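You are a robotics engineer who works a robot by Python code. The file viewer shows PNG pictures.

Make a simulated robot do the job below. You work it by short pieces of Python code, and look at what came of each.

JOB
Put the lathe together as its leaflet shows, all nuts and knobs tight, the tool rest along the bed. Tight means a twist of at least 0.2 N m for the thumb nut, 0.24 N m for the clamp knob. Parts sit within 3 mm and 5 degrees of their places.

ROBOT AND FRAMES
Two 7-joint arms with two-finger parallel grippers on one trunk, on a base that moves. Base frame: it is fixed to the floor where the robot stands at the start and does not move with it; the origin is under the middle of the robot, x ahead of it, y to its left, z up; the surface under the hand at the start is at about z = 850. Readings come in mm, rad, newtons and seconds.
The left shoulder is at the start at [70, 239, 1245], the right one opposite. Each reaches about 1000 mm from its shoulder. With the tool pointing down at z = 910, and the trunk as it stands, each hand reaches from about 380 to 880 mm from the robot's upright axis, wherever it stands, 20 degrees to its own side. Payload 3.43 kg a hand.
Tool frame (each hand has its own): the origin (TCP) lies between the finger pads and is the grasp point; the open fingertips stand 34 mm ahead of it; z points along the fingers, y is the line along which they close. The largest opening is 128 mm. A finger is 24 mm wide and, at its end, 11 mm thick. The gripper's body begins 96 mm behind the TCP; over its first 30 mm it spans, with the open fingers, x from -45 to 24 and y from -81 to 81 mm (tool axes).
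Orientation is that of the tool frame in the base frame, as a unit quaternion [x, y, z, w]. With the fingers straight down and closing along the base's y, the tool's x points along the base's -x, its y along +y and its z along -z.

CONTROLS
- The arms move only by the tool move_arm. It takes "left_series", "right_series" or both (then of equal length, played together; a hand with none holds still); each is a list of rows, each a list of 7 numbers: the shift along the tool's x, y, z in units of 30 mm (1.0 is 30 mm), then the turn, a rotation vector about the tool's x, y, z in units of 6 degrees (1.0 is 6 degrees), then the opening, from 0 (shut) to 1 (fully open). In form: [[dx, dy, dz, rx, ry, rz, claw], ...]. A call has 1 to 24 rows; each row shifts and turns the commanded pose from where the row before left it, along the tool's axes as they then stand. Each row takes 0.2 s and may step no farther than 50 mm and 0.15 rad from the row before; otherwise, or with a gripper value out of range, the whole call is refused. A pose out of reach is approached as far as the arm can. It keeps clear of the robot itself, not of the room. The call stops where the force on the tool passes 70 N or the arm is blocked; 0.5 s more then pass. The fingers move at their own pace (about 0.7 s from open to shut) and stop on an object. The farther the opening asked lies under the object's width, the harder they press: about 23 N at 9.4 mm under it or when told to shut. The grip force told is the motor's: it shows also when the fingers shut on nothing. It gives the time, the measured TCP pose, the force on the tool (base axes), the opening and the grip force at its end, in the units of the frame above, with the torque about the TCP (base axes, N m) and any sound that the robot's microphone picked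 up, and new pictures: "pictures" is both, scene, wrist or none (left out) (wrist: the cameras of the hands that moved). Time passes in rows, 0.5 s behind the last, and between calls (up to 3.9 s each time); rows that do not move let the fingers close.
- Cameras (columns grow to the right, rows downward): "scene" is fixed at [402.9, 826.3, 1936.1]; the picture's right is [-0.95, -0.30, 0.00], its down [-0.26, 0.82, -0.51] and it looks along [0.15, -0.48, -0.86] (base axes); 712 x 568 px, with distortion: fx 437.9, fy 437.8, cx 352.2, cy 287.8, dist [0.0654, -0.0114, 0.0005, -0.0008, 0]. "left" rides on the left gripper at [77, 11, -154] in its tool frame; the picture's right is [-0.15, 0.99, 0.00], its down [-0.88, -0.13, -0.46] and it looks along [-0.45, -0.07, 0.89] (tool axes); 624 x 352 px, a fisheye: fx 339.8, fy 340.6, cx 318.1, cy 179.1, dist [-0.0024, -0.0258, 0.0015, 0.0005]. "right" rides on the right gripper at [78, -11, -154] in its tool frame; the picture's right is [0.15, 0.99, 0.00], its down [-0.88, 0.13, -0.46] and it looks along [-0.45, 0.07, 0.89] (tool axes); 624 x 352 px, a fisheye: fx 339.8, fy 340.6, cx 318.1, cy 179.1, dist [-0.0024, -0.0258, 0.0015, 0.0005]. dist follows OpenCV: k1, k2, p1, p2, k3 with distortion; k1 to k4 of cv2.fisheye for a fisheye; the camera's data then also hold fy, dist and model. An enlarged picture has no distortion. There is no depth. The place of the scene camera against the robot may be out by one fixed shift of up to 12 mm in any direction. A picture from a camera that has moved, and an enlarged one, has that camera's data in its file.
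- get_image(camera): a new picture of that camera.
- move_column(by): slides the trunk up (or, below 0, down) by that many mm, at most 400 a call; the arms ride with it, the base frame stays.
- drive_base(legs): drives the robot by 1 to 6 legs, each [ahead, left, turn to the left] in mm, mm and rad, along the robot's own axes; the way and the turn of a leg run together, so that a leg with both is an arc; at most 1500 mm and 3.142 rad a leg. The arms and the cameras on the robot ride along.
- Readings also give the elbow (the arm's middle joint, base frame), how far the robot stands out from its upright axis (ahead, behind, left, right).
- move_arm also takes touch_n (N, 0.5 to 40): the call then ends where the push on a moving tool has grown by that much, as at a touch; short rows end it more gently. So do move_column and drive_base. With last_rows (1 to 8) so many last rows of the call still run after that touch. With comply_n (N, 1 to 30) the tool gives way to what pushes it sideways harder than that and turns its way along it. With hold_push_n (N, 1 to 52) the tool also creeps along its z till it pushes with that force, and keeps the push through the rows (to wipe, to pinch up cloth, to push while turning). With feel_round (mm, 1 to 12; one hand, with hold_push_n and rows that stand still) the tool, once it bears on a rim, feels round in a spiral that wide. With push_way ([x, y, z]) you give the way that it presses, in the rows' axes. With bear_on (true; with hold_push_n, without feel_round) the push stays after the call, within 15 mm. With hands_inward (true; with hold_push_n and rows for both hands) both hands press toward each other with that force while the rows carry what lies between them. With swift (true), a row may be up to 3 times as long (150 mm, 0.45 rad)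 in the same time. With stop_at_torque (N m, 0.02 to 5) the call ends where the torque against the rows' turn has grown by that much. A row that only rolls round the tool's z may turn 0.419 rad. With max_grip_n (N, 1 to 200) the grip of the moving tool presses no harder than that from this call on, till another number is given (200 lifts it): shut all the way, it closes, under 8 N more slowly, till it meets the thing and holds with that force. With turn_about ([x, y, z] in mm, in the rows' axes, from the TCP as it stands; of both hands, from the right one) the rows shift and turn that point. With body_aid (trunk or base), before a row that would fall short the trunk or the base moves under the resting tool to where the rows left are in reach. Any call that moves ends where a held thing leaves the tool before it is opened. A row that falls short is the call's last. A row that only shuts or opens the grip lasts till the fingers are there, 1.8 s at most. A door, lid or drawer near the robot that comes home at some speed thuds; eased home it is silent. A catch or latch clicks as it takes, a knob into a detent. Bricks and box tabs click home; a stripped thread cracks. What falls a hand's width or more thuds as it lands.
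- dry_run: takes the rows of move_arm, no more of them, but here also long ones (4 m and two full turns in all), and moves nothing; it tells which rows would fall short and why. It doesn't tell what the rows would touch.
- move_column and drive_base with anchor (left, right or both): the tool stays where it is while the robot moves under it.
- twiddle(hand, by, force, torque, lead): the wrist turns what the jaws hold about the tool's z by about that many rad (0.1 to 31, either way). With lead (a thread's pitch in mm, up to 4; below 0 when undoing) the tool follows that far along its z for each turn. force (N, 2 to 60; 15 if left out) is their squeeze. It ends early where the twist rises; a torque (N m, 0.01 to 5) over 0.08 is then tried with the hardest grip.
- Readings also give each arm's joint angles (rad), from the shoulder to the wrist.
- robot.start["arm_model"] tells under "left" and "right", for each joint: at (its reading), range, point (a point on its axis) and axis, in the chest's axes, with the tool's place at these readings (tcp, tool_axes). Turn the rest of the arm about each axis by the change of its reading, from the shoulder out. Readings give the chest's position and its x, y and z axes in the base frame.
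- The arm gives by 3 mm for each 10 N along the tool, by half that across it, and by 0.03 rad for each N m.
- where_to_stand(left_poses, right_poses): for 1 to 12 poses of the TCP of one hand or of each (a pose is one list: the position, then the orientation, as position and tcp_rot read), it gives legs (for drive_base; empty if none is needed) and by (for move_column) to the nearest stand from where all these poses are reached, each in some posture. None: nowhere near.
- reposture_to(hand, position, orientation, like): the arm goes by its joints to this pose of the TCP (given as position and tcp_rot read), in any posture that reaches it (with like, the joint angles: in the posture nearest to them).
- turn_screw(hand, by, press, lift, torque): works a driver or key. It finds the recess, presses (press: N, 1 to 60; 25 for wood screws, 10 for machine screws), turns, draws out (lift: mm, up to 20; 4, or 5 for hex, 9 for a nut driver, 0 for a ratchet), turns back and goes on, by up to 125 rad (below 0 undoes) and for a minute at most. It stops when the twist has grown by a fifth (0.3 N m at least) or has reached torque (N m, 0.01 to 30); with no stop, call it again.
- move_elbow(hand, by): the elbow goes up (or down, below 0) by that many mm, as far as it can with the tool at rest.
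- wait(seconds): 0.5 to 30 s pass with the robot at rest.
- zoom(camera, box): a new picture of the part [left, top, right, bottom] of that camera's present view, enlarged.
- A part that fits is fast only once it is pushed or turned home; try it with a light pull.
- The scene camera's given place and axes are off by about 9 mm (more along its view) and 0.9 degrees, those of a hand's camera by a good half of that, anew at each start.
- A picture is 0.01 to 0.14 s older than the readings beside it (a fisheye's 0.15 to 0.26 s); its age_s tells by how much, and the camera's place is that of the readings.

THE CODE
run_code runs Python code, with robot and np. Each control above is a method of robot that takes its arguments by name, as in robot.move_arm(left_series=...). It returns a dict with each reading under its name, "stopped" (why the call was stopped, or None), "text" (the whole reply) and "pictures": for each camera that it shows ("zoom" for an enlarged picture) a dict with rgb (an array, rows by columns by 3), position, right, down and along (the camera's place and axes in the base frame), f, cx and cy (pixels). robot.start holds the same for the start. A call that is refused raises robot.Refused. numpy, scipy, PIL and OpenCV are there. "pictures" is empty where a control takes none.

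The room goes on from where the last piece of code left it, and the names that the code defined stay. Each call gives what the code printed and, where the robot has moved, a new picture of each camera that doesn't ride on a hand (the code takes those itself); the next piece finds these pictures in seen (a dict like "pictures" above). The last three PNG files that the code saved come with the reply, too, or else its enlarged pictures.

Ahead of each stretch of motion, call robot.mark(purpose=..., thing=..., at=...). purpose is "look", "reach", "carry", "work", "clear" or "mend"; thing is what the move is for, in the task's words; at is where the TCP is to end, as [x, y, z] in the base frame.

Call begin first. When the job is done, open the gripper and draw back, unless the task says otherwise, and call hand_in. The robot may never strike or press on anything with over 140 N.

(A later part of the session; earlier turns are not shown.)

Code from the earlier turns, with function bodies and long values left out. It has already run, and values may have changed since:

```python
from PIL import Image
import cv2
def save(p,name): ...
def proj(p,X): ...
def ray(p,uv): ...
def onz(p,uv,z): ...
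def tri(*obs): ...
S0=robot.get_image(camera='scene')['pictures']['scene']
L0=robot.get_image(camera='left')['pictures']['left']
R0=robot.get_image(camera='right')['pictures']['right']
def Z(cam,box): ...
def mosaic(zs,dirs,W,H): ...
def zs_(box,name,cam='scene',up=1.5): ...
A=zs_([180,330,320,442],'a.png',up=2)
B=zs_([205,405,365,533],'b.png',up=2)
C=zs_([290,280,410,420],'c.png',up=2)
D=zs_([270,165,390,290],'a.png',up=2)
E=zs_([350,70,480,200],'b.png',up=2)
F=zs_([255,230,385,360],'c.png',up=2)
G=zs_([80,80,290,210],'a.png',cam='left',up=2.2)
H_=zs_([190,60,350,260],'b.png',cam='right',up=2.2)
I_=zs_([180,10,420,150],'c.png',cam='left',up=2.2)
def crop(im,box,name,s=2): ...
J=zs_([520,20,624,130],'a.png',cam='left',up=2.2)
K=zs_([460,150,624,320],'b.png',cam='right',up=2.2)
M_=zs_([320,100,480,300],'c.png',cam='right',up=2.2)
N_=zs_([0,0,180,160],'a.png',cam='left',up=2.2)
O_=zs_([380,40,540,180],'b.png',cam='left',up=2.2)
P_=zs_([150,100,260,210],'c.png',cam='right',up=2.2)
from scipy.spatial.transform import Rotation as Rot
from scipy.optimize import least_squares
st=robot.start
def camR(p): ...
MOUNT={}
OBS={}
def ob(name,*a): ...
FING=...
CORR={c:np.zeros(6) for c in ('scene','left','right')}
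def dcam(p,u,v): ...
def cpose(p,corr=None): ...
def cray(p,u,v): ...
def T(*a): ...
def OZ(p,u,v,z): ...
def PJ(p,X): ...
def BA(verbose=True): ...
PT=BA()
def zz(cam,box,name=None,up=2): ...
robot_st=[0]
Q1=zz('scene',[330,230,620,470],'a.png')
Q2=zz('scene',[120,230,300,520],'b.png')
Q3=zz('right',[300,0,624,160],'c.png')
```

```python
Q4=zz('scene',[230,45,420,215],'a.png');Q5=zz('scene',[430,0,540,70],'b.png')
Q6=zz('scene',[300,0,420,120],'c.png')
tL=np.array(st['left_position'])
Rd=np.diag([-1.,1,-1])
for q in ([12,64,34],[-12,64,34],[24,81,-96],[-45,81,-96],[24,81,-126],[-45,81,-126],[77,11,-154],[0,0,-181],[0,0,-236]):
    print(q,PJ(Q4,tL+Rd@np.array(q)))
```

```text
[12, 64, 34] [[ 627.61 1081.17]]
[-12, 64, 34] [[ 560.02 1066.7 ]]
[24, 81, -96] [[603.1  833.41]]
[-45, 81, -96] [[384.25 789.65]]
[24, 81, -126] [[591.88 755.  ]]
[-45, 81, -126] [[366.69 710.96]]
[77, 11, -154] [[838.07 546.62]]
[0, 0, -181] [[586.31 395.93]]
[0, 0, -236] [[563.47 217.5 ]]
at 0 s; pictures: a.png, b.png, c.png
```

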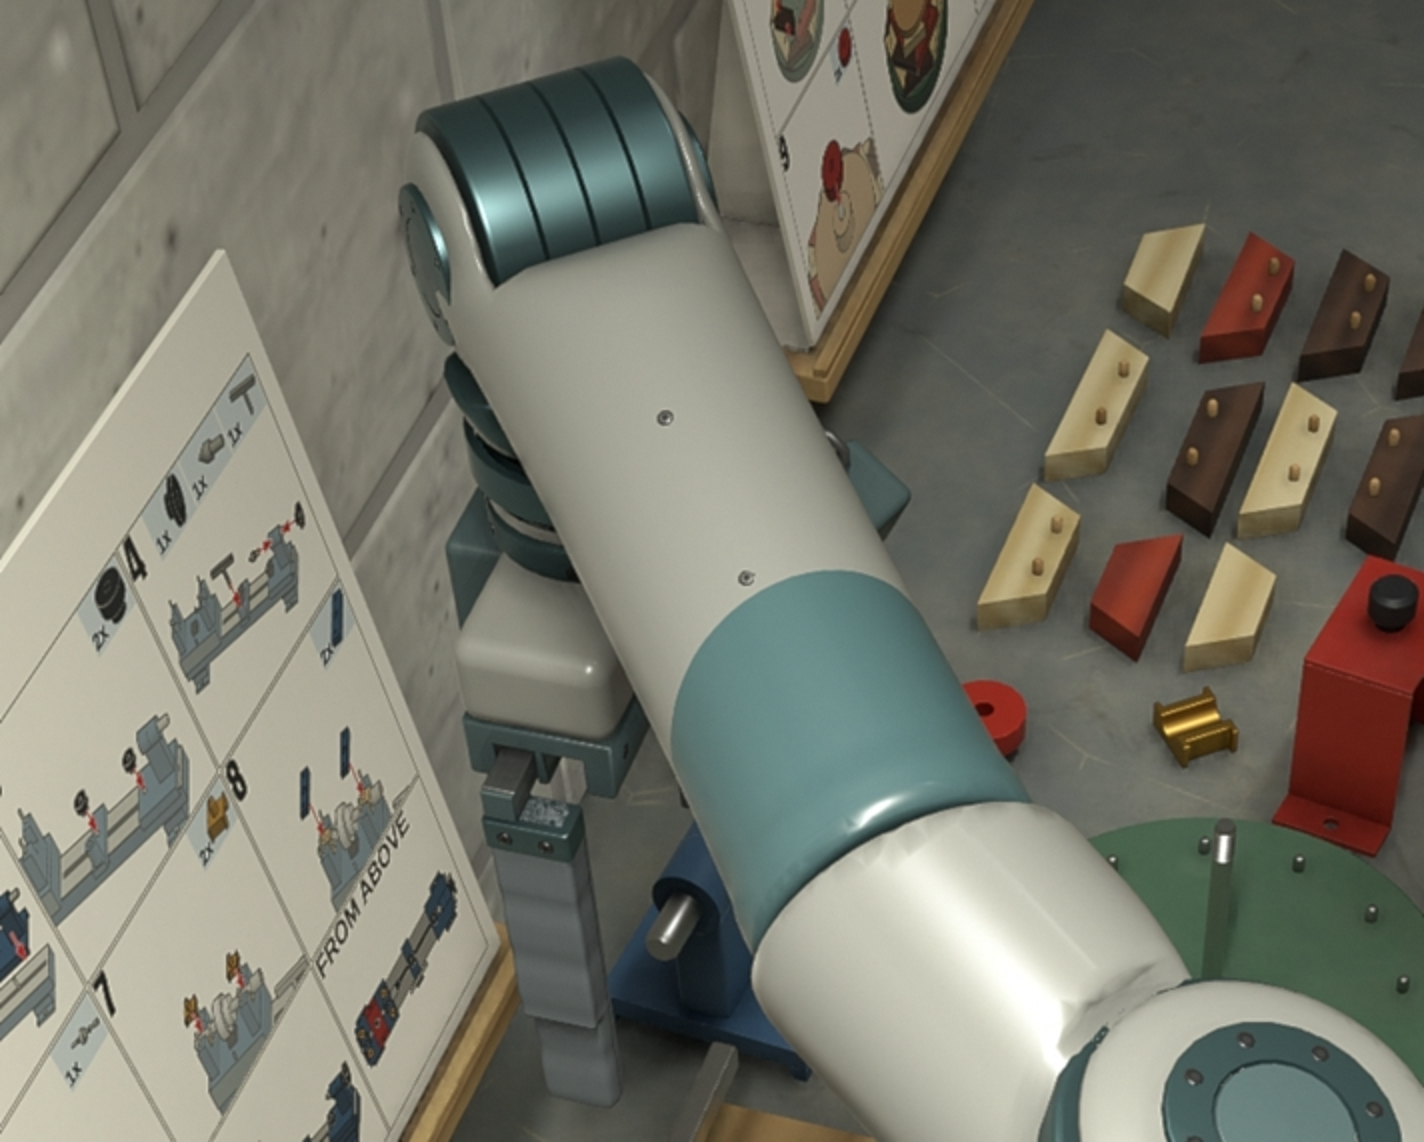

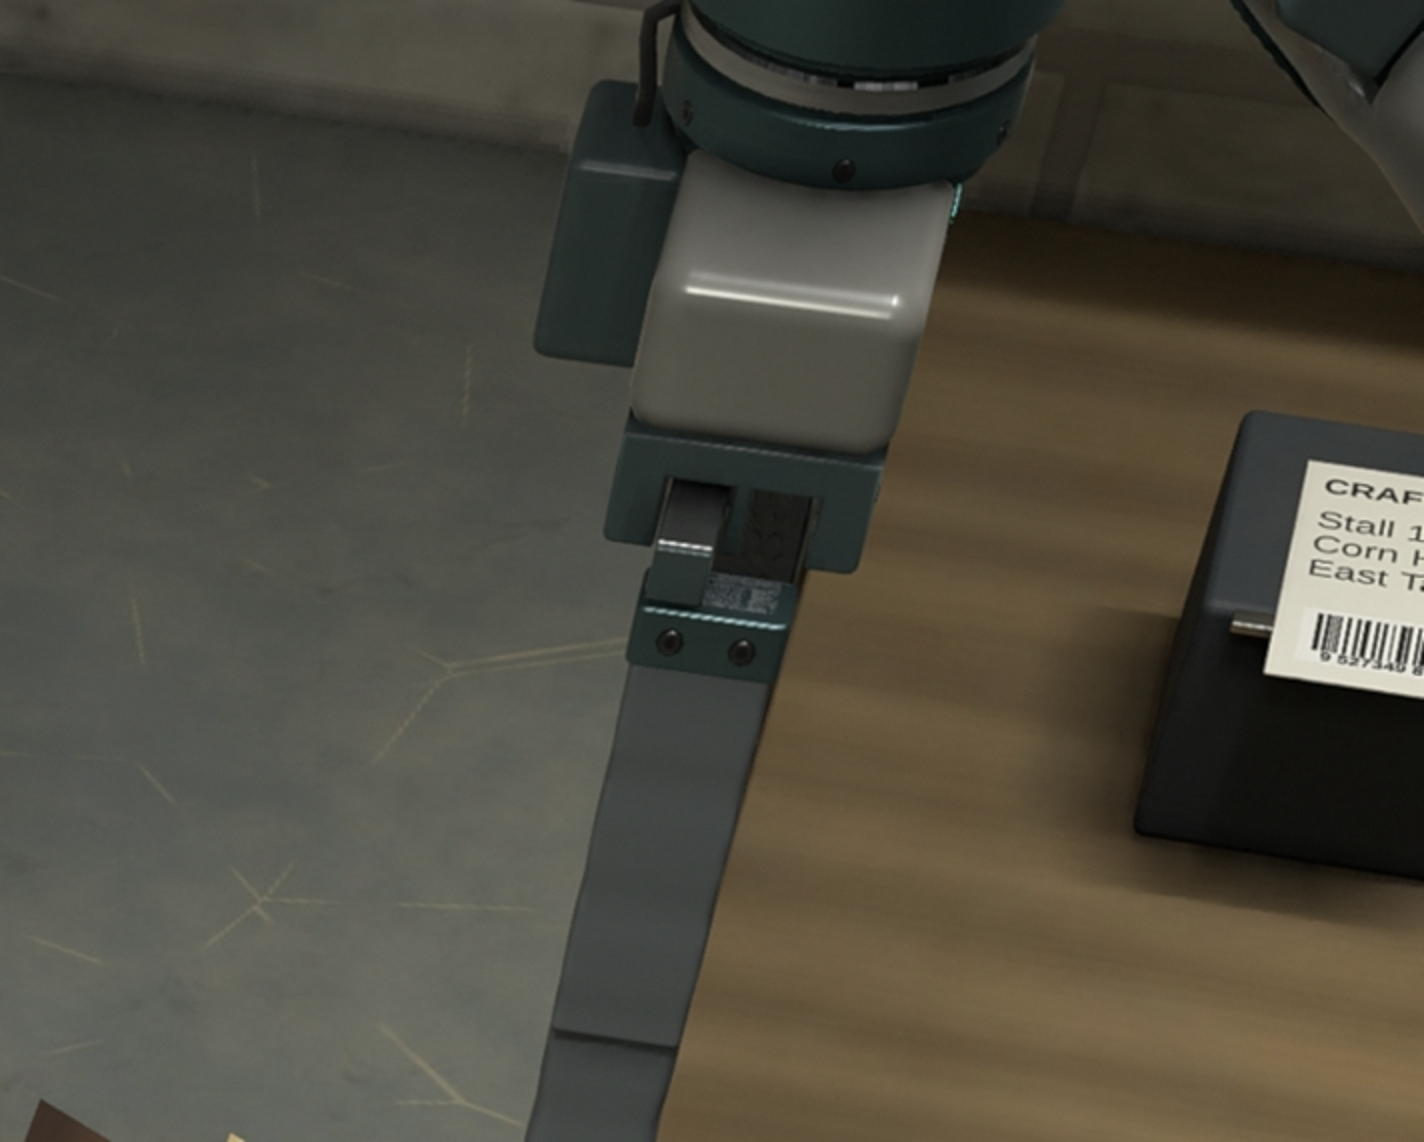

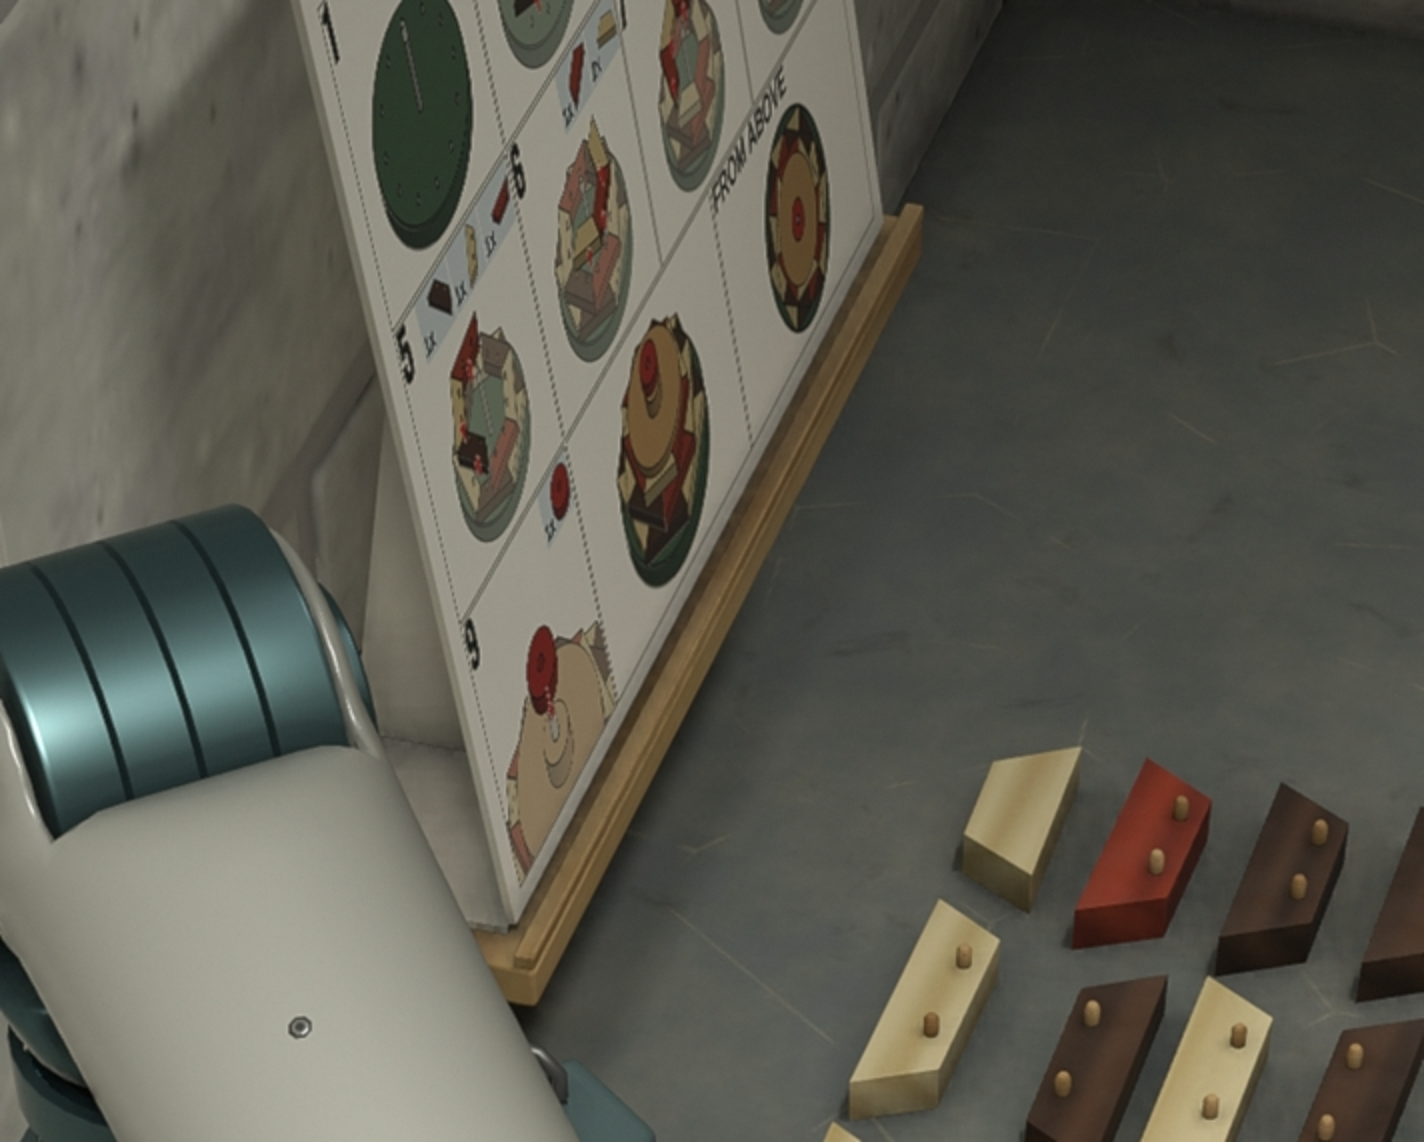

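```python
print('shelf2',OZ(Q6,535,1003,1035),OZ(Q6,923,205,1055))
print('rail',[PJ(Q4,tL+Rd@np.array(q)) for q in ([24,55,-96],[-24,55,-96],[24,55,-116],[-24,55,-116])])
print('leaf top',T(Q4,220,250,D,0,0)[0]*0, [OZ(Q4,220,250,z) for z in (1300,1350,1400)])
print('ts corners',T(G,391,588,M_,378,966),T(G,778,567,M_,718,1037))
print('ts shaft end',T(D,603,195,G,800,848),[OZ(D,603,195,z) for z in (930,940,950)])
print('rest',T(D,583,553,G,1256,620,I_,548,965),T(D,683,330,G,900,665,I_,195,1008))
print('rest hole',T(D,648,532,G,1110,592,I_,404,937))
print('spur',T(D,834,603,G,1130,314,I_,423,664))
print('block',T(D,897,724,G,1227,168,I_,517,519),T(D,528,635,G,1311,643,I_,602,986))
print('ub2',OZ(G,300,1001,878),'ub1',T(B,1240,444,Q3,1232,1054),'lb1',OZ(B,152,445,860),'lb2',T(E,540,730,H_,810,870))
print('spindle nose',T(B,1015,150,K,1329,568),T(B,1015,150,Q3,1121,1137))
AM=st['arm_model']
def fk(h,q,full=False):
    m=AM[h];R=np.eye(3);t=np.zeros(3);pts=[];axs=[]
    for i in range(7):
        a=np.array(m['axis'][i]);a=a/np.linalg.norm(a);p=np.array(m['point'][i])
        pts.append(R@p+t);axs.append(R@a)
        Ri=Rot.from_rotvec(a*(q[i]-m['at'][i])).as_matrix()
        t=R@(p-Ri@p)+t;R=R@Ri
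    M=np.array(m['tool_axes']).T;U,_,V=np.linalg.svd(M)
    out=(R@np.array(m['tcp'])+t,R@U@V)
    return out+(np.array(pts),np.array(axs)) if full else out
def ik(h,p,R,chest,q0,it=60):
    rg=np.array(AM[h]['range']);q=np.array(q0,float);mid=rg.mean(1);half=(rg[:,1]-rg[:,0])/2
    p=np.array(p)-chest
    for k in range(it):
        t,Rc,pts,axs=fk(h,q,True)
        e=np.r_[(p-t)/300,Rot.from_matrix(R@Rc.T).as_rotvec()]
        Jm=np.r_[np.cross(axs,t-pts).T/300,axs.T]
        Ji=Jm.T@np.linalg.inv(Jm@Jm.T+1e-3*np.eye(6))
        g=-((q-mid)/half)**5*0.5
        dq=Ji@e+(np.eye(7)-Ji@Jm)@g*(k<it-6)
        dq*=min(1,.4/np.abs(dq).max())
        q=np.clip(q+dq,rg[:,0]+.01,rg[:,1]-.01)
    t,Rc,pts,axs=fk(h,q,True)
    return q,np.linalg.norm(p-t),np.degrees(np.linalg.norm(Rot.from_matrix(R@Rc.T).as_rotvec())),pts+chest
def Rz(a):return Rot.from_euler('z',a,degrees=True).as_matrix()
def Rx(a):return Rot.from_euler('x',a,degrees=True).as_matrix()
def Ry(a):return Rot.from_euler('y',a,degrees=True).as_matrix()
def DN(psi):return Rz(psi)@Rd
for h in ('left','right'):print(fk(h,AM[h]['at'])[0]+st['chest position'])
```

```text
shelf2 [ 795.34 -328.95 1035.  ] [ 783.   -773.55 1055.  ]
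rail [array([[632.13, 772.72]]), array([[481.18, 743.12]]), array([[625.4 , 720.52]]), array([[471.59, 690.82]])]
leaf top [0. 0. 0.] [array([ 905.86,  -15.15, 1300.  ]), array([ 866.11,   50.39, 1350.  ]), array([ 826.35,  115.93, 1400.  ])]
ts corners (array([ 727.22, -198.12,  867.07]), array([0.18, 0.18])) (array([738.99, -83.91, 866.75]), array([0.71, 0.71]))
ts shaft end (array([797.97, -70.4 , 937.99]), array([0.66, 0.66])) [array([800.45, -77.33, 930.  ]), array([796.46, -68.42, 940.  ]), array([792.48, -59.51, 950.  ])]
rest (array([761.13,  61.75, 916.57]), array([0.04, 0.29, 0.28])) (array([757.8 , -34.76, 920.44]), array([0.62, 0.18, 0.47]))
rest hole (array([759.83,  11.68, 868.82]), array([0.18, 0.31, 0.34]))
spur (array([682.5 ,  42.83, 894.13]), array([0.05, 0.23, 0.18]))
block (array([652.68,  72.61, 877.11]), array([0.19, 0.13, 0.07])) (array([782.68,  67.7 , 873.4 ]), array([0.18, 0.34, 0.42]))
ub2 [ 850.02 -280.62  878.  ] ub1 (array([494.27, 644.62, 876.46]), array([0.79, 0.79])) lb1 [770.12 722.01 860.  ] lb2 (array([ 616.73, -359.33,  856.38]), array([0.44, 0.44]))
spindle nose (array([572.25, 593.31, 891.82]), array([0.27, 0.27])) (array([572.21, 593.35, 891.97]), array([0.26, 0.26]))
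[ 700.9  141.2 1214.8]
[ 400.3 -328.6 1233.6]
at 0 s; pictures: none, as the robot has not moved
```

```python
def toolR(z,x):
    z=np.array(z,float);z/=np.linalg.norm(z);x=np.array(x,float);x-=z*(x@z);x/=np.linalg.norm(x)
    return np.array([x,np.cross(z,x),z]).T
s45=np.sqrt(.5)
KEY={'right':{'tsPick':([790,-125,960],DN(84)),'tsPickAlt':([790,-125,960],DN(-96)),'tsPlace':([720,155,1020],DN(-91)),'tsPlaceAlt':([720,155,1020],DN(89)),
 'knobT':([722,214,962],DN(0)),'rest':([760,12,940],DN(-90)),'restP':([669,356,1030],DN(-90)),'lb2':([617,-359,888],DN(30)),'ub2':([850,-281,900],DN(0)),
 'nut3':([450,-447,890],DN(0)),'nut4':([540,-477,890],DN(0)),'guard':([525,-365,975],DN(0)),'guardP':([730,560,1080],DN(-80)),'guardP2':([730,560,1080],DN(100)),'pedN':([728,495,1050],DN(0)),
 'spurPick':([682,43,900],toolR([0,-s45,-s45],[0,-1,0])),'spurPl':([726,420,1020],toolR([0,s45,-s45],[0,-1,0]))},
 'left':{'banjo':([545,373,885],DN(0)),'banjoP':([715,355,945],DN(0)),'wheel':([870,559,885],Ry(-20)@DN(0)),'nut1':([877,641,890],DN(0)),'lb1':([770,722,888],DN(-30)),'pedF':([731,625,1050],DN(0)),
 'spindle':([572,700,910],DN(-90)),'spindleP':([730,560,1020],DN(-90)),'spindleB':([572,700,910],DN(90)),'spindlePB':([730,560,1020],DN(90)),'ub1':([494,645,900],DN(0)),'knobT':([722,214,962],DN(0)),
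 'dcPick':([681,-12,900],toolR([0,s45,-s45],[0,-1,0])),'dcPl':([721,200,1020],toolR([0,-s45,-s45],[0,-1,0]))}}
for stand in ([180,100,1330],[180,330,1330]):
    print(stand)
    for h in KEY:
        for n,(p,R) in KEY[h].items():
            q,e,a,pts=ik(h,p,R,np.array(stand)+[5,0,0],AM[h]['at'])
            print(' ',h,n,q.round(2),round(e),round(a),pts[3].round())
```

```text
[180, 100, 1330]
  right tsPick [ 1.56  0.67 -1.93  1.71 -1.63  1.21 -2.99] 0 33 [ 604. -380. 1317.]
  right tsPickAlt [ 1.4   0.7  -1.69  1.71 -1.73  1.37 -0.44] 0 0 [ 593. -390. 1270.]
  right tsPlace [ 1.57  0.16 -1.78  1.7  -1.59  1.37 -0.01] 0 0 [ 678. -173. 1325.]
  right tsPlaceAlt [ 1.58  0.15 -1.8   1.7  -1.58  1.35 -2.99] 0 9 [ 678. -172. 1331.]
  right knobT [ 1.45  0.01 -1.78  1.52 -1.68  1.36 -1.62] 0 0 [ 675. -112. 1274.]
  right rest [ 1.39  0.45 -1.75  1.72 -1.77  1.35 -0.27] 0 0 [ 643. -295. 1257.]
  right restP [ 1.54 -0.31 -1.73  1.3  -1.55  1.42  0.04] 0 0 [ 648.   22. 1316.]
  right lb2 [ 1.11  1.32 -1.64  2.   -1.91  1.16 -2.91] 0 0 [ 374. -545. 1268.]
  right ub2 [ 1.3   0.79 -1.66  1.32 -1.69  1.26 -2.59] 0 0 [ 561. -421. 1243.]
  right nut3 [-0.03  1.77 -0.89  2.18 -2.02  0.72 -2.42] 0 0 [ 272. -563. 1389.]
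  right nut4 [ 0.5   1.58 -1.12  1.94 -1.82  1.   -2.7 ] 0 0 [ 275. -567. 1316.]
  right guard [ 0.68  1.58 -1.1   2.32 -1.85  1.26 -2.36] 0 0 [ 277. -567. 1321.]
  right guardP [ 1.53 -0.39 -1.6   0.04 -1.56  1.58 -1.13] 452 11 [ 633.   55. 1315.]
  right guardP2 [ 1.54 -0.39 -1.6   0.26 -1.57  1.55 -2.99] 382 71 [ 633.   55. 1321.]
  right pedN [ 1.51 -0.39 -1.64  0.8  -1.58  1.51 -1.76] 155 11 [ 633.   55. 1306.]
  right spurPick [ 1.45 -0.11 -2.18  1.47 -1.6   1.75 -2.99] 0 5 [ 668.  -67. 1261.]
  right spurPl [ 1.42 -0.08 -1.77  1.39 -1.59  0.58 -2.99] 0 16 [ 669.  -72. 1261.]
  left banjo [ 0.99  1.03 -1.62  2.36 -2.17  1.41 -1.76] 0 0 [ 457.  691. 1193.]
  left banjoP [ 1.35  0.85 -1.7   1.95 -1.82  1.36 -2.  ] 0 0 [ 550.  640. 1260.]
  left wheel [ 1.25  0.97 -1.7   1.43 -1.92  0.87 -2.53] 0 0 [ 503.  677. 1244.]
  left nut1 [ 1.25  0.8  -1.56  0.85 -1.59  1.26 -2.99] 0 6 [ 555.  625. 1230.]
  left lb1 [ 1.18  1.11 -1.56  1.16 -1.6   1.2  -2.99] 0 35 [ 455.  709. 1248.]
  left pedF [ 1.47  1.25 -1.57  1.69 -1.61  1.49 -2.7 ] 0 0 [ 413.  738. 1315.]
  left spindle [ 0.98  1.55 -1.51  1.86 -1.74  1.08 -2.99] 1 79 [ 284.  769. 1310.]
  left spindleP [ 1.55  1.18 -1.75  1.8  -1.62  1.38 -2.99] 0 63 [ 442.  725. 1321.]
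  left spindleB [ 0.66  1.55 -1.18  1.85 -1.74  1.09 -1.23] 0 0 [ 283.  768. 1308.]
  left spindlePB [ 1.4   1.19 -1.56  1.79 -1.66  1.45 -0.96] 0 0 [ 438.  726. 1299.]
  left ub1 [ 0.3   1.67 -1.03  2.13 -1.91  0.92 -2.53] 0 0 [ 262.  770. 1348.]
  left knobT [ 1.44  0.53 -1.77  1.89 -1.76  1.36 -1.75] 0 0 [ 631.  531. 1274.]
  left dcPick [ 1.24 -0.39 -2.01  0.87 -1.74  1.94 -0.16] 48 4 [ 610.  150. 1196.]
  left dcPl [ 1.06  0.85 -1.28  1.94 -1.45  0.94 -0.68] 0 0 [ 523.  641. 1190.]
[180, 330, 1330]
  right tsPick [ 1.46  1.03 -1.79  1.54 -1.62  1.27 -2.99] 0 62 [ 496. -259. 1299.]
  right tsPickAlt [ 1.32  1.04 -1.56  1.54 -1.69  1.36 -0.95] 0 0 [ 489. -260. 1270.]
  right tsPlace [ 1.53  0.69 -1.73  1.98 -1.67  1.41 -0.25] 0 0 [ 600. -156. 1313.]
  right tsPlaceAlt [ 1.65  0.67 -1.9   1.98 -1.62  1.29 -2.99] 0 22 [ 605. -149. 1351.]
  right knobT [ 1.44  0.54 -1.76  1.89 -1.76  1.36 -1.76] 0 0 [ 629. -102. 1275.]
  right rest [ 1.31  0.9  -1.62  1.77 -1.78  1.35 -0.67] 0 0 [ 531. -224. 1255.]
  right restP [ 1.6   0.23 -1.79  1.91 -1.61  1.36  0.11] 0 0 [ 674.   25. 1337.]
  right lb2 [ 0.84  1.45 -1.33  1.46 -1.61  1.09 -2.99] 0 38 [ 319. -329. 1281.]
  right ub2 [ 1.23  0.88 -1.52  0.78 -1.58  1.28 -2.99] 0 14 [ 533. -217. 1234.]
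  right nut3 [ 0.98  1.73 -1.74  1.49 -1.38  0.84 -2.99] 0 27 [ 218. -336. 1346.]
  right nut4 [ 0.49  1.53 -1.08  1.2  -1.37  1.02 -2.99] 0 31 [ 285. -335. 1298.]
  right guard [ 0.68  1.75 -1.19  1.74 -1.51  1.06 -2.99] 0 8 [ 231. -335. 1375.]
  right guardP [ 1.64 -0.26 -1.72  1.2  -1.45  1.44 -0.3 ] 0 0 [ 655.  233. 1355.]
  right guardP2 [ 1.58 -0.25 -1.63  1.2  -1.54  1.52 -2.99] 0 26 [ 657.  230. 1333.]
  right pedN [ 1.6  -0.1  -1.74  1.41 -1.51  1.4  -1.64] 0 0 [ 673.  166. 1341.]
  right spurPick [ 1.58  0.31 -2.41  1.84 -1.79  1.56 -2.99] 0 6 [ 664.  -20. 1314.]
  right spurPl [ 1.4   0.45 -1.74  1.83 -1.59  0.61 -2.99] 0 24 [ 643.  -67. 1259.]
  left banjo [ 1.23  0.36 -1.88  2.2  -2.09  1.43 -1.21] 0 0 [ 635.  693. 1184.]
  left banjoP [ 1.42  0.33 -1.79  1.79 -1.77  1.34 -1.64] 0 0 [ 660.  678. 1263.]
  left wheel [ 1.28  0.66 -1.75  1.6  -2.15  1.07 -2.  ] 0 0 [ 592.  807. 1225.]
  left nut1 [ 1.31  0.64 -1.68  1.24 -1.69  1.26 -2.52] 0 0 [ 599.  801. 1233.]
  left lb1 [ 1.31  0.95 -1.75  1.62 -1.75  1.19 -2.95] 0 0 [ 514.  901. 1254.]
  left pedF [ 1.57  0.93 -1.7   1.96 -1.62  1.46 -2.11] 0 0 [ 532.  895. 1326.]
  left spindle [ 1.78  1.11 -2.48  2.26 -2.01  0.97 -2.99] 1 27 [ 458.  946. 1348.]
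  left spindleP [ 1.64  0.77 -1.89  1.96 -1.62  1.31 -2.99] 0 31 [ 578.  848. 1345.]
  left spindleB [ 0.91  1.25 -1.41  2.26 -2.03  1.35 -0.52] 0 0 [ 384.  967. 1234.]
  left spindlePB [ 1.51  0.8  -1.71  1.96 -1.67  1.42 -0.4 ] 0 0 [ 572.  854. 1309.]
  left ub1 [ 0.83  1.2  -1.49  2.48 -2.22  1.42 -1.82] 0 0 [ 389.  958. 1207.]
  left knobT [ 1.45  0.   -1.78  1.5  -1.68  1.36 -1.62] 0 0 [ 675.  540. 1273.]
  left dcPick [ 1.04 -0.39 -1.94  0.04 -2.02  1.93 -0.49] 471 32 [ 576.  379. 1126.]
  left dcPl [ 1.17  0.36 -1.43  1.79 -1.77  0.87 -0.23] 0 0 [ 631.  693. 1174.]
at 0 s; pictures: none, as the robot has not moved
```

```python
ST=dict(st);CLAW={'left':1.,'right':1.}
def upd(r,show=True):
    for k,v in r.items():
        if k not in('pictures','text','stopped'):ST[k]=v
    robot_st[0]+=1
    if show:
        print('stop:',r.get('stopped'),'| t',r.get('clock'))
        for h in (show if isinstance(show,(list,tuple)) else ('left','right')):
            p,R=pose(h)
            print(' ',h,p,'z',R[:,2].round(3).tolist(),'psi %.1f'%psi(R),'F',ST[h+'_force'],'M',ST[h+'_wrist_torque'],'w',ST[h+'_grip_width'],'g',ST[h+'_grasp_force'],'q',np.round(ST[h+'_joint angles'],2))
        extra=[l for l in r['text'].split('\n') if not any(l.startswith(k) for k in st.keys())]
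        if extra:print('  ',' / '.join(extra))
    return r
def pose(h):return np.array(ST[h+'_position'],float),Rot.from_quat(ST[h+'_tcp_rot']).as_matrix()
def psi(R):return np.degrees(np.arctan2(-R[0,1],R[1,1]))
LA=-1.3;RL=Rz(LA)
def boxd(P,lo,hi):
    c=(np.array(lo)+hi)/2;hh=(np.array(hi)-lo)/2;d=np.abs(P-c)-hh
    return np.linalg.norm(np.maximum(d,0),axis=1)+np.minimum(d.max(1),0)
# boxes in table-aligned axes (x' = x - 0.0227 y)
def TA(P):return np.atleast_2d(P)@RL
ENV={'table':([417,-1200,800],[910,850,850]),'wall':([910,-2000,0],[1200,2000,2500]),'shelf':([799,42,1030],[910,502,1057]),'shelf2':([799,-760,1030],[910,-305,1057]),
 'bed':([670,120,850],[764,670,909]),'hs':([657,491,850],[777,662,948]),'pedN':([672,499,940],[762,523,1012]),'pedF':([672,629,940],[762,653,1012]),'roll':([701,565,940],[733,590,962]),
 's1':([683,508,1000],[689,514,1039]),'s2':([745,508,1000],[751,514,1039]),'s3':([683,638,1000],[689,644,1039]),'s4':([745,638,1000],[751,644,1039]),
 'rod':([562,-157,850],[572,-147,982]),'green':([445,-275,850],[690,-30,872]),'guard':([498,-400,850],[565,-310,966]),'block':([650,-25,850],[782,88,876]),'rest':([753,-20,850],[765,82,921]),
 'tsk0':([770,-140,850],[820,-50,956]),'spin0':([520,605,850],[590,820,925])}
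def hand_pts(h,w):
    P=[];sg=1 if h=='left' else -1
    def bx(x,y,z,n=(2,2,2)):
        g=np.meshgrid(np.linspace(*x,n[0]),np.linspace(*y,n[1]),np.linspace(*z,n[2]));P.append(np.c_[g[0].ravel(),g[1].ravel(),g[2].ravel(),np.zeros(g[0].size)])
    for s in(1,-1):
        bx((-12,12),(s*w/2,s*(w/2+11)),(0,34),(3,2,4));bx((-13,13),(s*w/2,s*(w/2+17)),(-100,-10),(3,2,8))
    bx((-24,24),(-52,52),(-165,-96),(4,9,6));bx((-45,-24),(-22,22),(-168,-116),(2,4,5));bx((55,108),(sg*11-26,sg*11+26),(-195,-142),(5,5,5))
    P.append(np.array([[0,0,-180,34],[0,0,-200,38],[0,0,-236,64]],float))
    return np.vstack(P)
def clear(h,p,R,w,skip=()):
    Hp=hand_pts(h,w);W=TA(Hp[:,:3]@R.T+p);out={}
    for n,(lo,hi) in ENV.items():
        if n in skip:continue
        d=boxd(W,lo,hi)-Hp[:,3];i=d.argmin();out[n]=(d[i],Hp[i,:3])
    for n,(y0,y1) in (('leaf',(58,492)),('leaf2',(-750,-318))):
        V=(W-[815,0,1050])@Ry(10);d=boxd(V,[0,y0,0],[90,y1,305])-Hp[:,3];i=d.argmin();out[n]=(d[i],Hp[i,:3])
    return out
def path(p0,R0,wps,step=35,astep=.13,blend=25,ease=True,n=None):
    # wps: list of (p,R or None); rotation between waypoints takes the short way
    Ps=[np.array(p0,float)];Rs=[R0]
    for p,R in wps:Ps.append(np.array(p,float));Rs.append(Rs[-1] if R is None else R)
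    dp=[Ps[0]];dq=[Rot.from_matrix(Rs[0]).as_quat()]
    for i in range(1,len(Ps)):
        v=Rot.from_matrix(Rs[i-1].T@Rs[i]).as_rotvec();L=max(np.linalg.norm(Ps[i]-Ps[i-1]),np.linalg.norm(v)*step/astep,1e-3);m=max(int(L*2),1)
        for t in np.arange(1,m+1)/m:
            dp.append(Ps[i-1]+(Ps[i]-Ps[i-1])*t);q=Rot.from_matrix(Rs[i-1]@Rot.from_rotvec(v*t).as_matrix()).as_quat();dq.append(q*np.sign(q@dq[-1]))
    D_=np.c_[dp,dq];N=len(D_);cs=np.vstack([np.zeros(7),np.cumsum(D_,0)]);S=[]
    for i in range(N):
        k=min(int(blend*2),i,N-1-i);S.append((cs[i+k+1]-cs[i-k])/(2*k+1))
    S=np.array(S);S[:,3:]/=np.linalg.norm(S[:,3:],axis=1)[:,None]
    rr=Rot.from_quat(S[:,3:]);c=np.maximum(np.linalg.norm(np.diff(S[:,:3],axis=0),axis=1)/step,(rr[:-1].inv()*rr[1:]).magnitude()/astep);c=np.r_[0,np.cumsum(c+1e-9)]
    tot=c[-1]
    k=n or max(1,int(np.ceil(tot+(1.5 if ease and tot>1 else 0))))
    v=np.ones(k)
    if ease and k>=4:v[0]=.5;v[-1]=.3;v[-2]=.7
    elif ease and k>=2:v[-1]=.5
    s=np.cumsum(v)/v.sum()*tot
    X=np.array([np.interp(s,c,S[:,j]) for j in range(7)]).T
    return [(x[:3],Rot.from_quat(x[3:]).as_matrix()) for x in X]
def rows_of(p0,R0,pl,c0,c1=None,cfrac=(0,.7)):
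    rows=[];n=len(pl)
    for i,(p,R) in enumerate(pl):
        c=c0 if c1 is None else c0+(c1-c0)*np.clip(((i+1)/n-cfrac[0])/max(cfrac[1]-cfrac[0],1e-6),0,1)
        rows.append([*(R0.T@(p-p0)/30),*(np.degrees(Rot.from_matrix(R0.T@R).as_rotvec())/6),float(c)]);p0,R0=p,R
    return [[float(x) for x in r] for r in rows]
def plan(h,wps,claw=None,skip=(),cfrac=(0,.7),quiet=False,frm=None,**k):
    p0,R0=frm or pose(h);pl=path(p0,R0,wps,**k);rows=rows_of(p0,R0,pl,CLAW[h],claw,cfrac)
    best={}
    for i,((p,R),r) in enumerate(zip(pl,rows)):
        for n,(d,pt) in clear(h,p,R,max(r[6]*128,min(ST[h+'_grip_width'],128) if claw is None else 0),skip).items():
            if n not in best or d<best[n][0]:best[n]=(d,i,pt)
    if not quiet:print(h,len(rows),'rows; clear:',[(n,round(d),i,pt.round().astype(int).tolist()) for n,(d,i,pt) in sorted(best.items(),key=lambda x:x[1][0])[:4] if d<60])
    return rows
def dry(h,rows):
    if len(rows)>24:
        k=int(np.ceil(len(rows)/24));out=[]
        for i in range(0,len(rows),k):
            p=np.zeros(3);R=np.eye(3)
            for r in rows[i:i+k]:p=p+R@np.array(r[:3]);R=R@Rot.from_rotvec(np.radians(np.array(r[3:6])*6)).as_matrix()
            out.append([*map(float,p),*map(float,np.degrees(Rot.from_matrix(R).as_rotvec())/6),r[6]])
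        rows=out
    r=robot.dry_run(**{h+'_series':rows});print('dry',h,r['text'][:400]);return r
def run(left=None,right=None,show=True,**k):
    S={h:r for h,r in(('left',left),('right',right)) if r}
    n=max(len(r) for r in S.values())
    for h in S:S[h]=S[h]+[[0,0,0,0,0,0,S[h][-1][6]]]*(n-len(S[h]))
    nc=int(np.ceil(n/24));m=int(np.ceil(n/nc))
    for i in range(0,n,m):
        r=robot.move_arm(**{h+'_series':S[h][i:i+m] for h in S},**k)
        for h in S:CLAW[h]=S[h][min(i+m,n)-1][6]
        last=i+m>=n or r['stopped']
        upd(r,list(S) if (last and show) else False)
        if r['stopped']:break
    return r
rl=plan('left',[([385,240,1115],DN(-3))],claw=.45,n=19)
rr=plan('right',[([490,-290,1170],DN(-130))],claw=.55,astep=.14,n=19)
dry('left',rl);dry('right',rr);print(np.abs(np.array(rr)[:,3:6]).max()*6)
```

```text
left 19 rows; clear: []
right 19 rows; clear: []
dry left every row is in reach
dry right every row is in reach
7.428565439978231
at 0 s; pictures: scene
```

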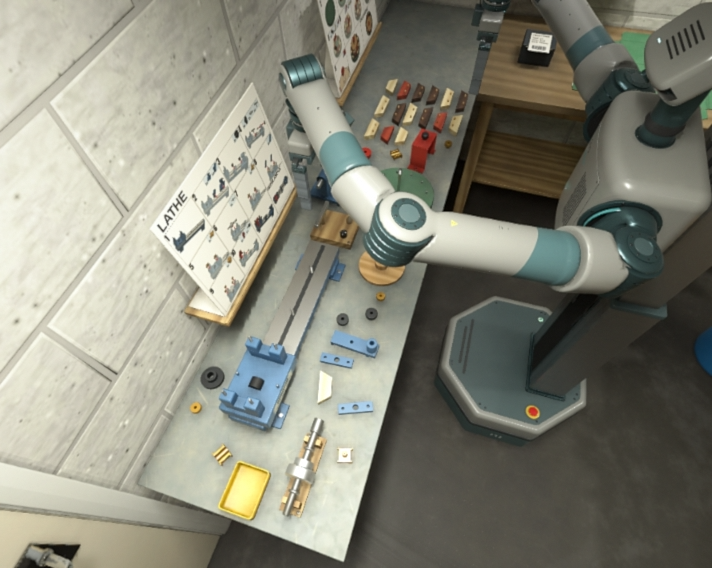

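```python
rl=plan('left',[([385,235,1040],DN(-3))],claw=.45,n=19)
rr=plan('right',[([490,-290,1100],DN(-130))],claw=.55,astep=.14,n=19)
robot.mark(purpose='reach',thing='tailstock and tool rest base',at=[490,-290,1100])
run(rl,rr)
robot.mark(purpose='reach',thing='tailstock',at=[670,-150,1185])
upd(robot.move_column(by=85))
r=upd(robot.drive_base(legs=[[180,140,0]]));print(ST['robot x, y, heading'],ST['chest position'],ST['chest axes'])
def mountchk(h):
    p=robot.get_image(camera=h)['pictures'][h];t,Rt=pose(h)
    print(h,'mount',Rt.T@(p['position']-t),np.degrees(Rot.from_matrix(MOUNT[h][0]@camR(p).T@Rt).as_rotvec()));p.update(cam=h,up=1,st=robot_st[0]);return p
L1=mountchk('left');R1=mountchk('right')
Image.fromarray(np.vstack([L1['rgb'],R1['rgb']])).save('a.png')
```

```text
left 19 rows; clear: []
right 19 rows; clear: []
stop: None | t 5.2
  left [ 382.3  237.5 1038. ] z [-0.0, -0.004, -1.0] psi -2.9 F [-0.5, -0.1, -0.4] M [0.0, -0.02, 0.02] w 57.9 g 0.0 q [ 1.68  0.97 -1.59  2.52 -1.48  1.56 -1.65]
  right [ 487.9 -287.3 1101.2] z [-0.001, 0.002, -1.0] psi -129.9 F [-0.5, -0.5, -0.2] M [0.01, -0.01, -0.03] w 71.2 g 0.0 q [ 1.83  1.   -1.63  2.15 -1.36  1.63  0.28]
   left joints allow a turn about the tool's z of: [1.222, -4.538] / right joints allow a turn about the tool's z of: [2.793, -3.316]
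stop: None | t 6.9
  left [ 383.4  238.5 1124.1] z [-0.002, -0.002, -1.0] psi -3.1 F [-0.3, -0.3, -0.5] M [-0.01, 0.0, -0.02] w 57.9 g 0.1 q [ 1.7   0.97 -1.6   2.51 -1.46  1.56 -1.65]
  right [ 488.8 -288.1 1184.8] z [-0.002, 0.004, -1.0] psi -129.9 F [0.0, 0.0, -0.7] M [-0.03, 0.01, 0.0] w 71.2 g 0.2 q [ 1.85  1.   -1.64  2.15 -1.35  1.63  0.28]
stop: None | t 9.5
  left [ 563.   377.7 1124.6] z [-0.0, -0.002, -1.0] psi -3.2 F [0.0, -0.1, 0.9] M [-0.01, -0.01, 0.01] w 57.9 g 0.0 q [ 1.7   0.97 -1.6   2.51 -1.46  1.56 -1.65]
  right [ 667.3 -149.2 1186.1] z [-0.001, 0.002, -1.0] psi -129.9 F [-1.1, -0.7, 0.6] M [0.0, -0.01, -0.02] w 71.2 g 0.0 q [ 1.85  1.   -1.63  2.15 -1.35  1.63  0.28]
[179.8, 141.9, -0.003] [183.2, 141.1, 1328.0] [[1.0, -0.0027, -0.0031], [0.0027, 1.0, 0.0003], [0.0031, -0.0003, 1.0]]
left mount [  78.18   11.64 -152.73] [0.02 0.   0.12]
right mount [  78.13  -12.12 -155.91] [-0.04  0.01 -0.25]
at 9 s; pictures: scene, a.png
```

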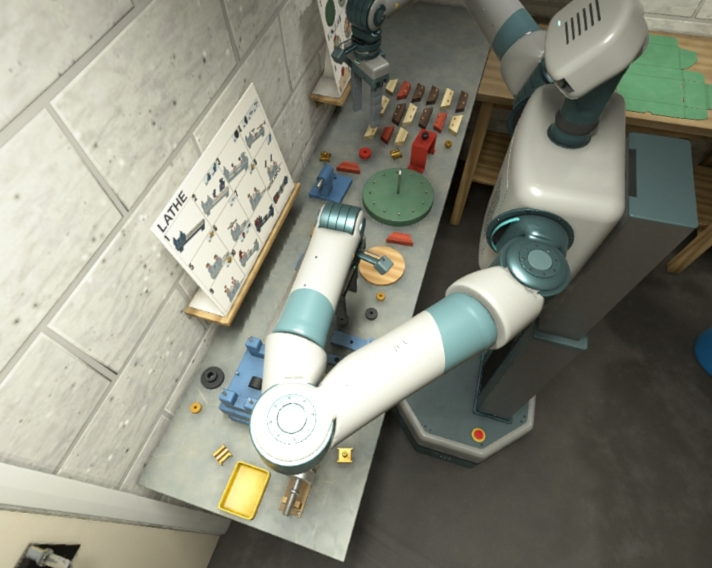

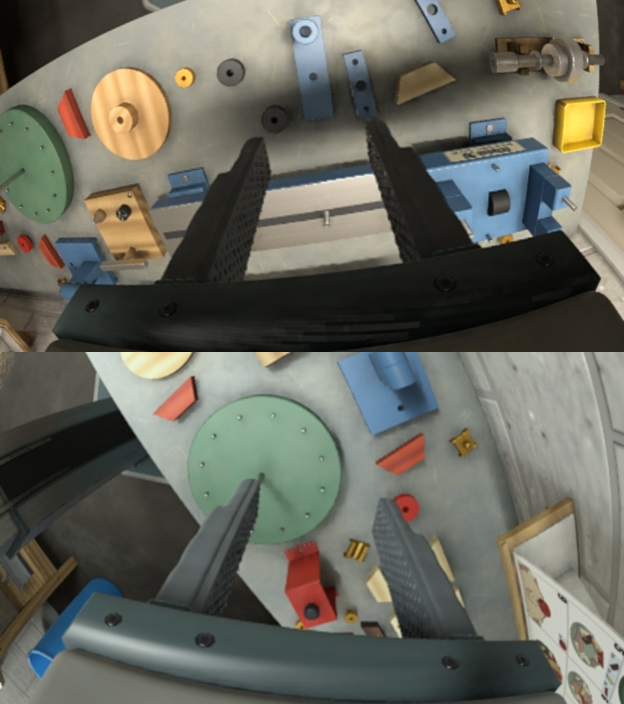

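```python
import time
t0=time.time()
def full(cam):
    p=robot.get_image(camera=cam)['pictures'][cam];p.update(cam=cam,up=1,st=robot_st[0]);return p
def zat(fp,X,half=30,up=1):
    u,v=PJ(fp,X)[0];Hh,Ww=fp['rgb'].shape[:2]
    if not(2<u<Ww-2 and 2<v<Hh-2):return None
    z=robot.zoom(camera=fp['cam'],box=[int(max(u-half,0)),int(max(v-half,0)),int(min(u+half,Ww)),int(min(v+half,Hh))])['pictures']['zoom']
    z.update(cam=fp['cam'],up=up,st=fp['st']);return z
def rect(p,X,half,res,e1=(1,0,0),e2=(0,1,0)):
    n=int(half/res);g=np.arange(-n,n+1)*res;a,b=np.meshgrid(g,g,indexing='ij')
    W=np.array(X)+a.reshape(-1,1)*np.array(e1)+b.reshape(-1,1)*np.array(e2)
    uv=((PJ(p,W)+.5)/p['up']-.5).astype(np.float32).reshape(2*n+1,2*n+1,2)
    return cv2.remap(p['rgb'],uv[...,0],uv[...,1],cv2.INTER_CUBIC)
from scipy.ndimage import gaussian_filter,map_coordinates
def findc(p,X,r,search=3,rtol=.15,e1=(1,0,0),e2=(0,1,0),sign=0,res=.1):
    half=r*(1+rtol)+search+1.5;im=rect(p,X,half,res,e1,e2);n=im.shape[0]//2
    g=gaussian_filter(np.log(im.astype(float).mean(2)+25),1.5);gy,gx=np.gradient(g)
    m=np.hypot(gx,gy);s=np.percentile(m,85)+1e-6;gx,gy=gx/(m+s),gy/(m+s)
    best=None;ns=int(search/res)
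    for rr in np.arange(r*(1-rtol),r*(1+rtol)+1e-6,res):
        k=int(rr/res)+3;a,b=np.mgrid[-k:k+1,-k:k+1];d=np.hypot(a,b)+1e-9;w=np.exp(-(d-rr/res)**2/2);w/=w.sum()
        sc=cv2.filter2D(gy,-1,w*a/d)+cv2.filter2D(gx,-1,w*b/d);sc=np.abs(sc) if sign==0 else sc*sign
        sub=sc[n-ns:n+ns+1,n-ns:n+ns+1];i,j=np.unravel_index(sub.argmax(),sub.shape)
        if best is None or sub[i,j]>best[0]:best=(sub[i,j],(i-ns)*res,(j-ns)*res,rr)
    sc,a,b,rr=best;Xn=np.array(X)+a*np.array(e1)+b*np.array(e2)
    vis=im.copy();vis=cv2.resize(vis,(120,120),interpolation=cv2.INTER_AREA);k=120/im.shape[0]
    cv2.circle(vis,(int((n+.5+b/res)*k*16-8),int((n+.5+a/res)*k*16-8)),int(rr/res*k*16),(0,255,0),1,cv2.LINE_AA,4)
    return Xn,rr,sc,vis
def sheet(items,name,cols=10):
    ims=[]
    for n,v in items:
        v=v.copy();cv2.putText(v,n,(2,11),0,.4,(255,255,0),1);ims.append(v)
    while len(ims)%cols:ims.append(ims[0]*0)
    Image.fromarray(np.vstack([np.hstack(ims[i:i+cols]) for i in range(0,len(ims),cols)])).save(name)
# name:(radius, sign) sign +1: dark inside
CIRC={'nut1':(2.7,1),'nut2':(2.7,1),'nut3':(2.7,1),'nut4':(2.7,1),'knob1':(4,1),'knob2':(4,1),'bjH':(4.7,1),'bjS':(6.5,1),'c1a':(3.7,1),'c1b':(3.7,1),'c2a':(3.7,1),'c2b':(3.7,1),'c1m':(7,1),'c2m':(7,1),
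 'wheel':(7.5,1),'redk':(4.5,1),'tsH':(4.7,1),'sT':(3.3,0),'sB':(3.3,0),'rod':(4,0),'sNF':(2.4,0),'sNB':(2.4,0)}
def survey(fp,names=None,search=3,name='a.png',thr=.45,half=26):
    out={};items=[]
    for n in names or CIRC:
        if n not in PT:continue
        z=zat(fp,PT[n],half)
        if z is None:continue
        Xn,rr,sc,vis=findc(z,PT[n],CIRC[n][0],search,sign=CIRC[n][1])
        items.append(('%s %.2f'%(n,sc),vis));out[n]=(z,*PJ(z,Xn)[0],sc);print(n,(Xn-PT[n])[:2],'r %.1f s %.2f'%(rr,sc),end=' | ')
    print();sheet(items,name);return out
sl=survey(L1,name='a.png');sr=survey(R1,name='b.png');print(time.time()-t0)
```

```text
nut1 [-2.7 -2.5] r 2.4 s 0.56 | nut2 [-1.1 -0.3] r 3.1 s 0.89 | knob1 [-1.2 -0.3] r 4.6 s 0.87 | knob2 [-1.  -0.9] r 4.6 s 0.77 | bjH [-1.1 -0.9] r 5.0 s 0.87 | bjS [-0.9 -0.9] r 6.3 s 0.73 | c1a [-1.8 -1.4] r 3.1 s 0.76 | c1b [-1.  -1.1] r 3.9 s 0.88 | c2a [-1.1 -1.5] r 3.8 s 0.89 | c1m [-1.5 -1.1] r 6.6 s 0.66 | c2m [-1.1 -1.4] r 7.2 s 0.83 | wheel [-0.4 -2.8] r 7.0 s 0.18 | redk [-1.4  1.7] r 5.0 s 0.83 | tsH [-1.5  1.1] r 4.6 s 0.87 | sT [-2.8  1.2] r 2.8 s 0.19 | sB [-1.1 -0.9] r 2.9 s 0.71 | sNF [-1.4 -1.3] r 2.0 s 0.58 | sNB [-2.  -2.1] r 2.0 s 0.31 | 
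nut3 [ 1.1 -2.6] r 2.7 s 0.19 | nut4 [-3.   1.6] r 2.3 s 0.17 | redk [-3.   2.1] r 5.1 s 0.63 | tsH [-3.   1.9] r 4.7 s 0.78 | rod [3.  1.4] r 3.6 s 0.20 | 
38.827534675598145
at 9 s; pictures: a.png, b.png
```

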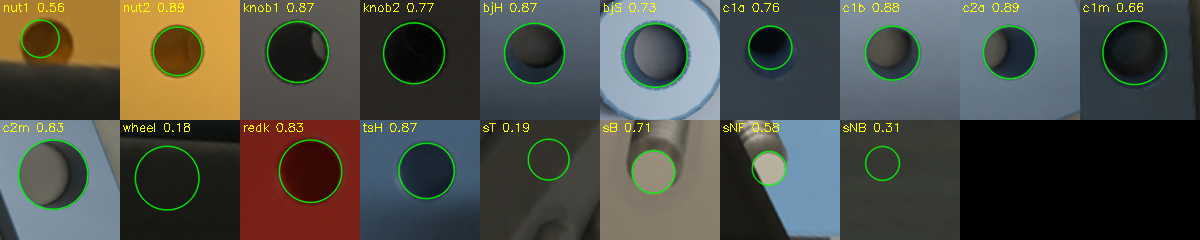

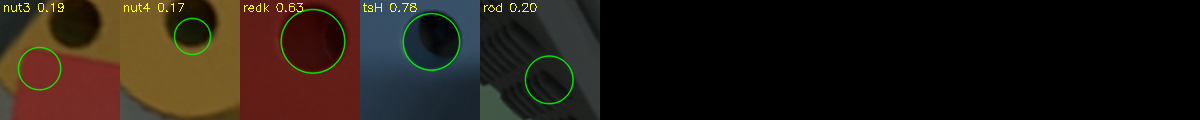

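```python
def addobs(s,names):
    for n in names: OBS[n].append(s[n][:3])
addobs(sl,['nut2','knob1','knob2','bjH','bjS','c1b','c2a','c2m','redk','tsH','sB','sNF'])
CIRC.update(nut1=(3.1,1),nut2=(3.1,1),nut3=(3.1,1),nut4=(3.1,1),knob1=(4.3,1),knob2=(4.3,1),redk=(5,1),bjH=(4.9,1),sT=(3,0),sB=(3,0),sNF=(2.1,0),sNB=(2.1,0))
pm=[(629,235),(807,260),(932,366),(453,299),(333,430),(301,583),(355,716),(477,800),(632,819),(789,770)]
pn=[(951,363),(1084,422),(1190,538),(1239,672),(1227,787),(1163,859),(1064,875),(952,835),(849,745),(780,619),(772,486),(833,388)]
for i,a in enumerate(pm):
    c=[(np.linalg.norm(OZ(M_,*a,880)-OZ(N_,*b,880)),b) for b in pn];d,b=min(c);X,e=T(M_,*a,N_,*b);print(i,X,e)
    ob('gp%d'%i,M_,*a,N_,*b);PT['gp%d'%i]=X;CIRC['gp%d'%i]=(1.3,-1)
sr=survey(R1,['nut3','nut4','redk','tsH']+['gp%d'%i for i in range(10)],search=7,name='b.png')
```

```text
0 [ 476.17 -188.62  885.19] [0.17 0.17]
1 [ 475.94 -142.1   884.97] [0.21 0.21]
2 [ 499.27 -101.72  885.67] [0.19 0.19]
3 [ 499.72 -228.74  885.08] [0.01 0.01]
4 [ 540.28 -251.94  885.33] [0.04 0.04]
5 [ 586.69 -251.41  884.98] [0.16 0.16]
6 [ 626.55 -227.92  884.68] [0.43 0.43]
7 [ 649.49 -187.26  884.96] [0.26 0.26]
8 [ 649.67 -140.92  884.65] [0.13 0.13]
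9 [ 626.16 -100.8   885.01] [0.14 0.14]
nut3 [-4.8  1.9] r 3.2 s 0.89 | nut4 [-5.   1.4] r 3.2 s 0.91 | redk [-3.6  2. ] r 5.3 s 0.89 | tsH [-3.3  1.9] r 4.8 s 0.91 | gp0 [ 5.6 -0.9] r 1.1 s 0.20 | gp1 [-3.9  2.7] r 1.4 s 0.88 | gp2 [-3.6  2.9] r 1.4 s 0.89 | gp3 [-3.9  1.8] r 1.3 s 0.61 | gp4 [-4.1  2.3] r 1.4 s 0.85 | gp5 [-4.   1.8] r 1.4 s 0.87 | gp6 [-3.5  1.7] r 1.4 s 0.90 | gp7 [-3.2  1.7] r 1.4 s 0.92 | gp8 [-3.5  2. ] r 1.4 s 0.92 | gp9 [-3.4  2.3] r 1.4 s 0.92 |
at 9 s; pictures: b.png
```

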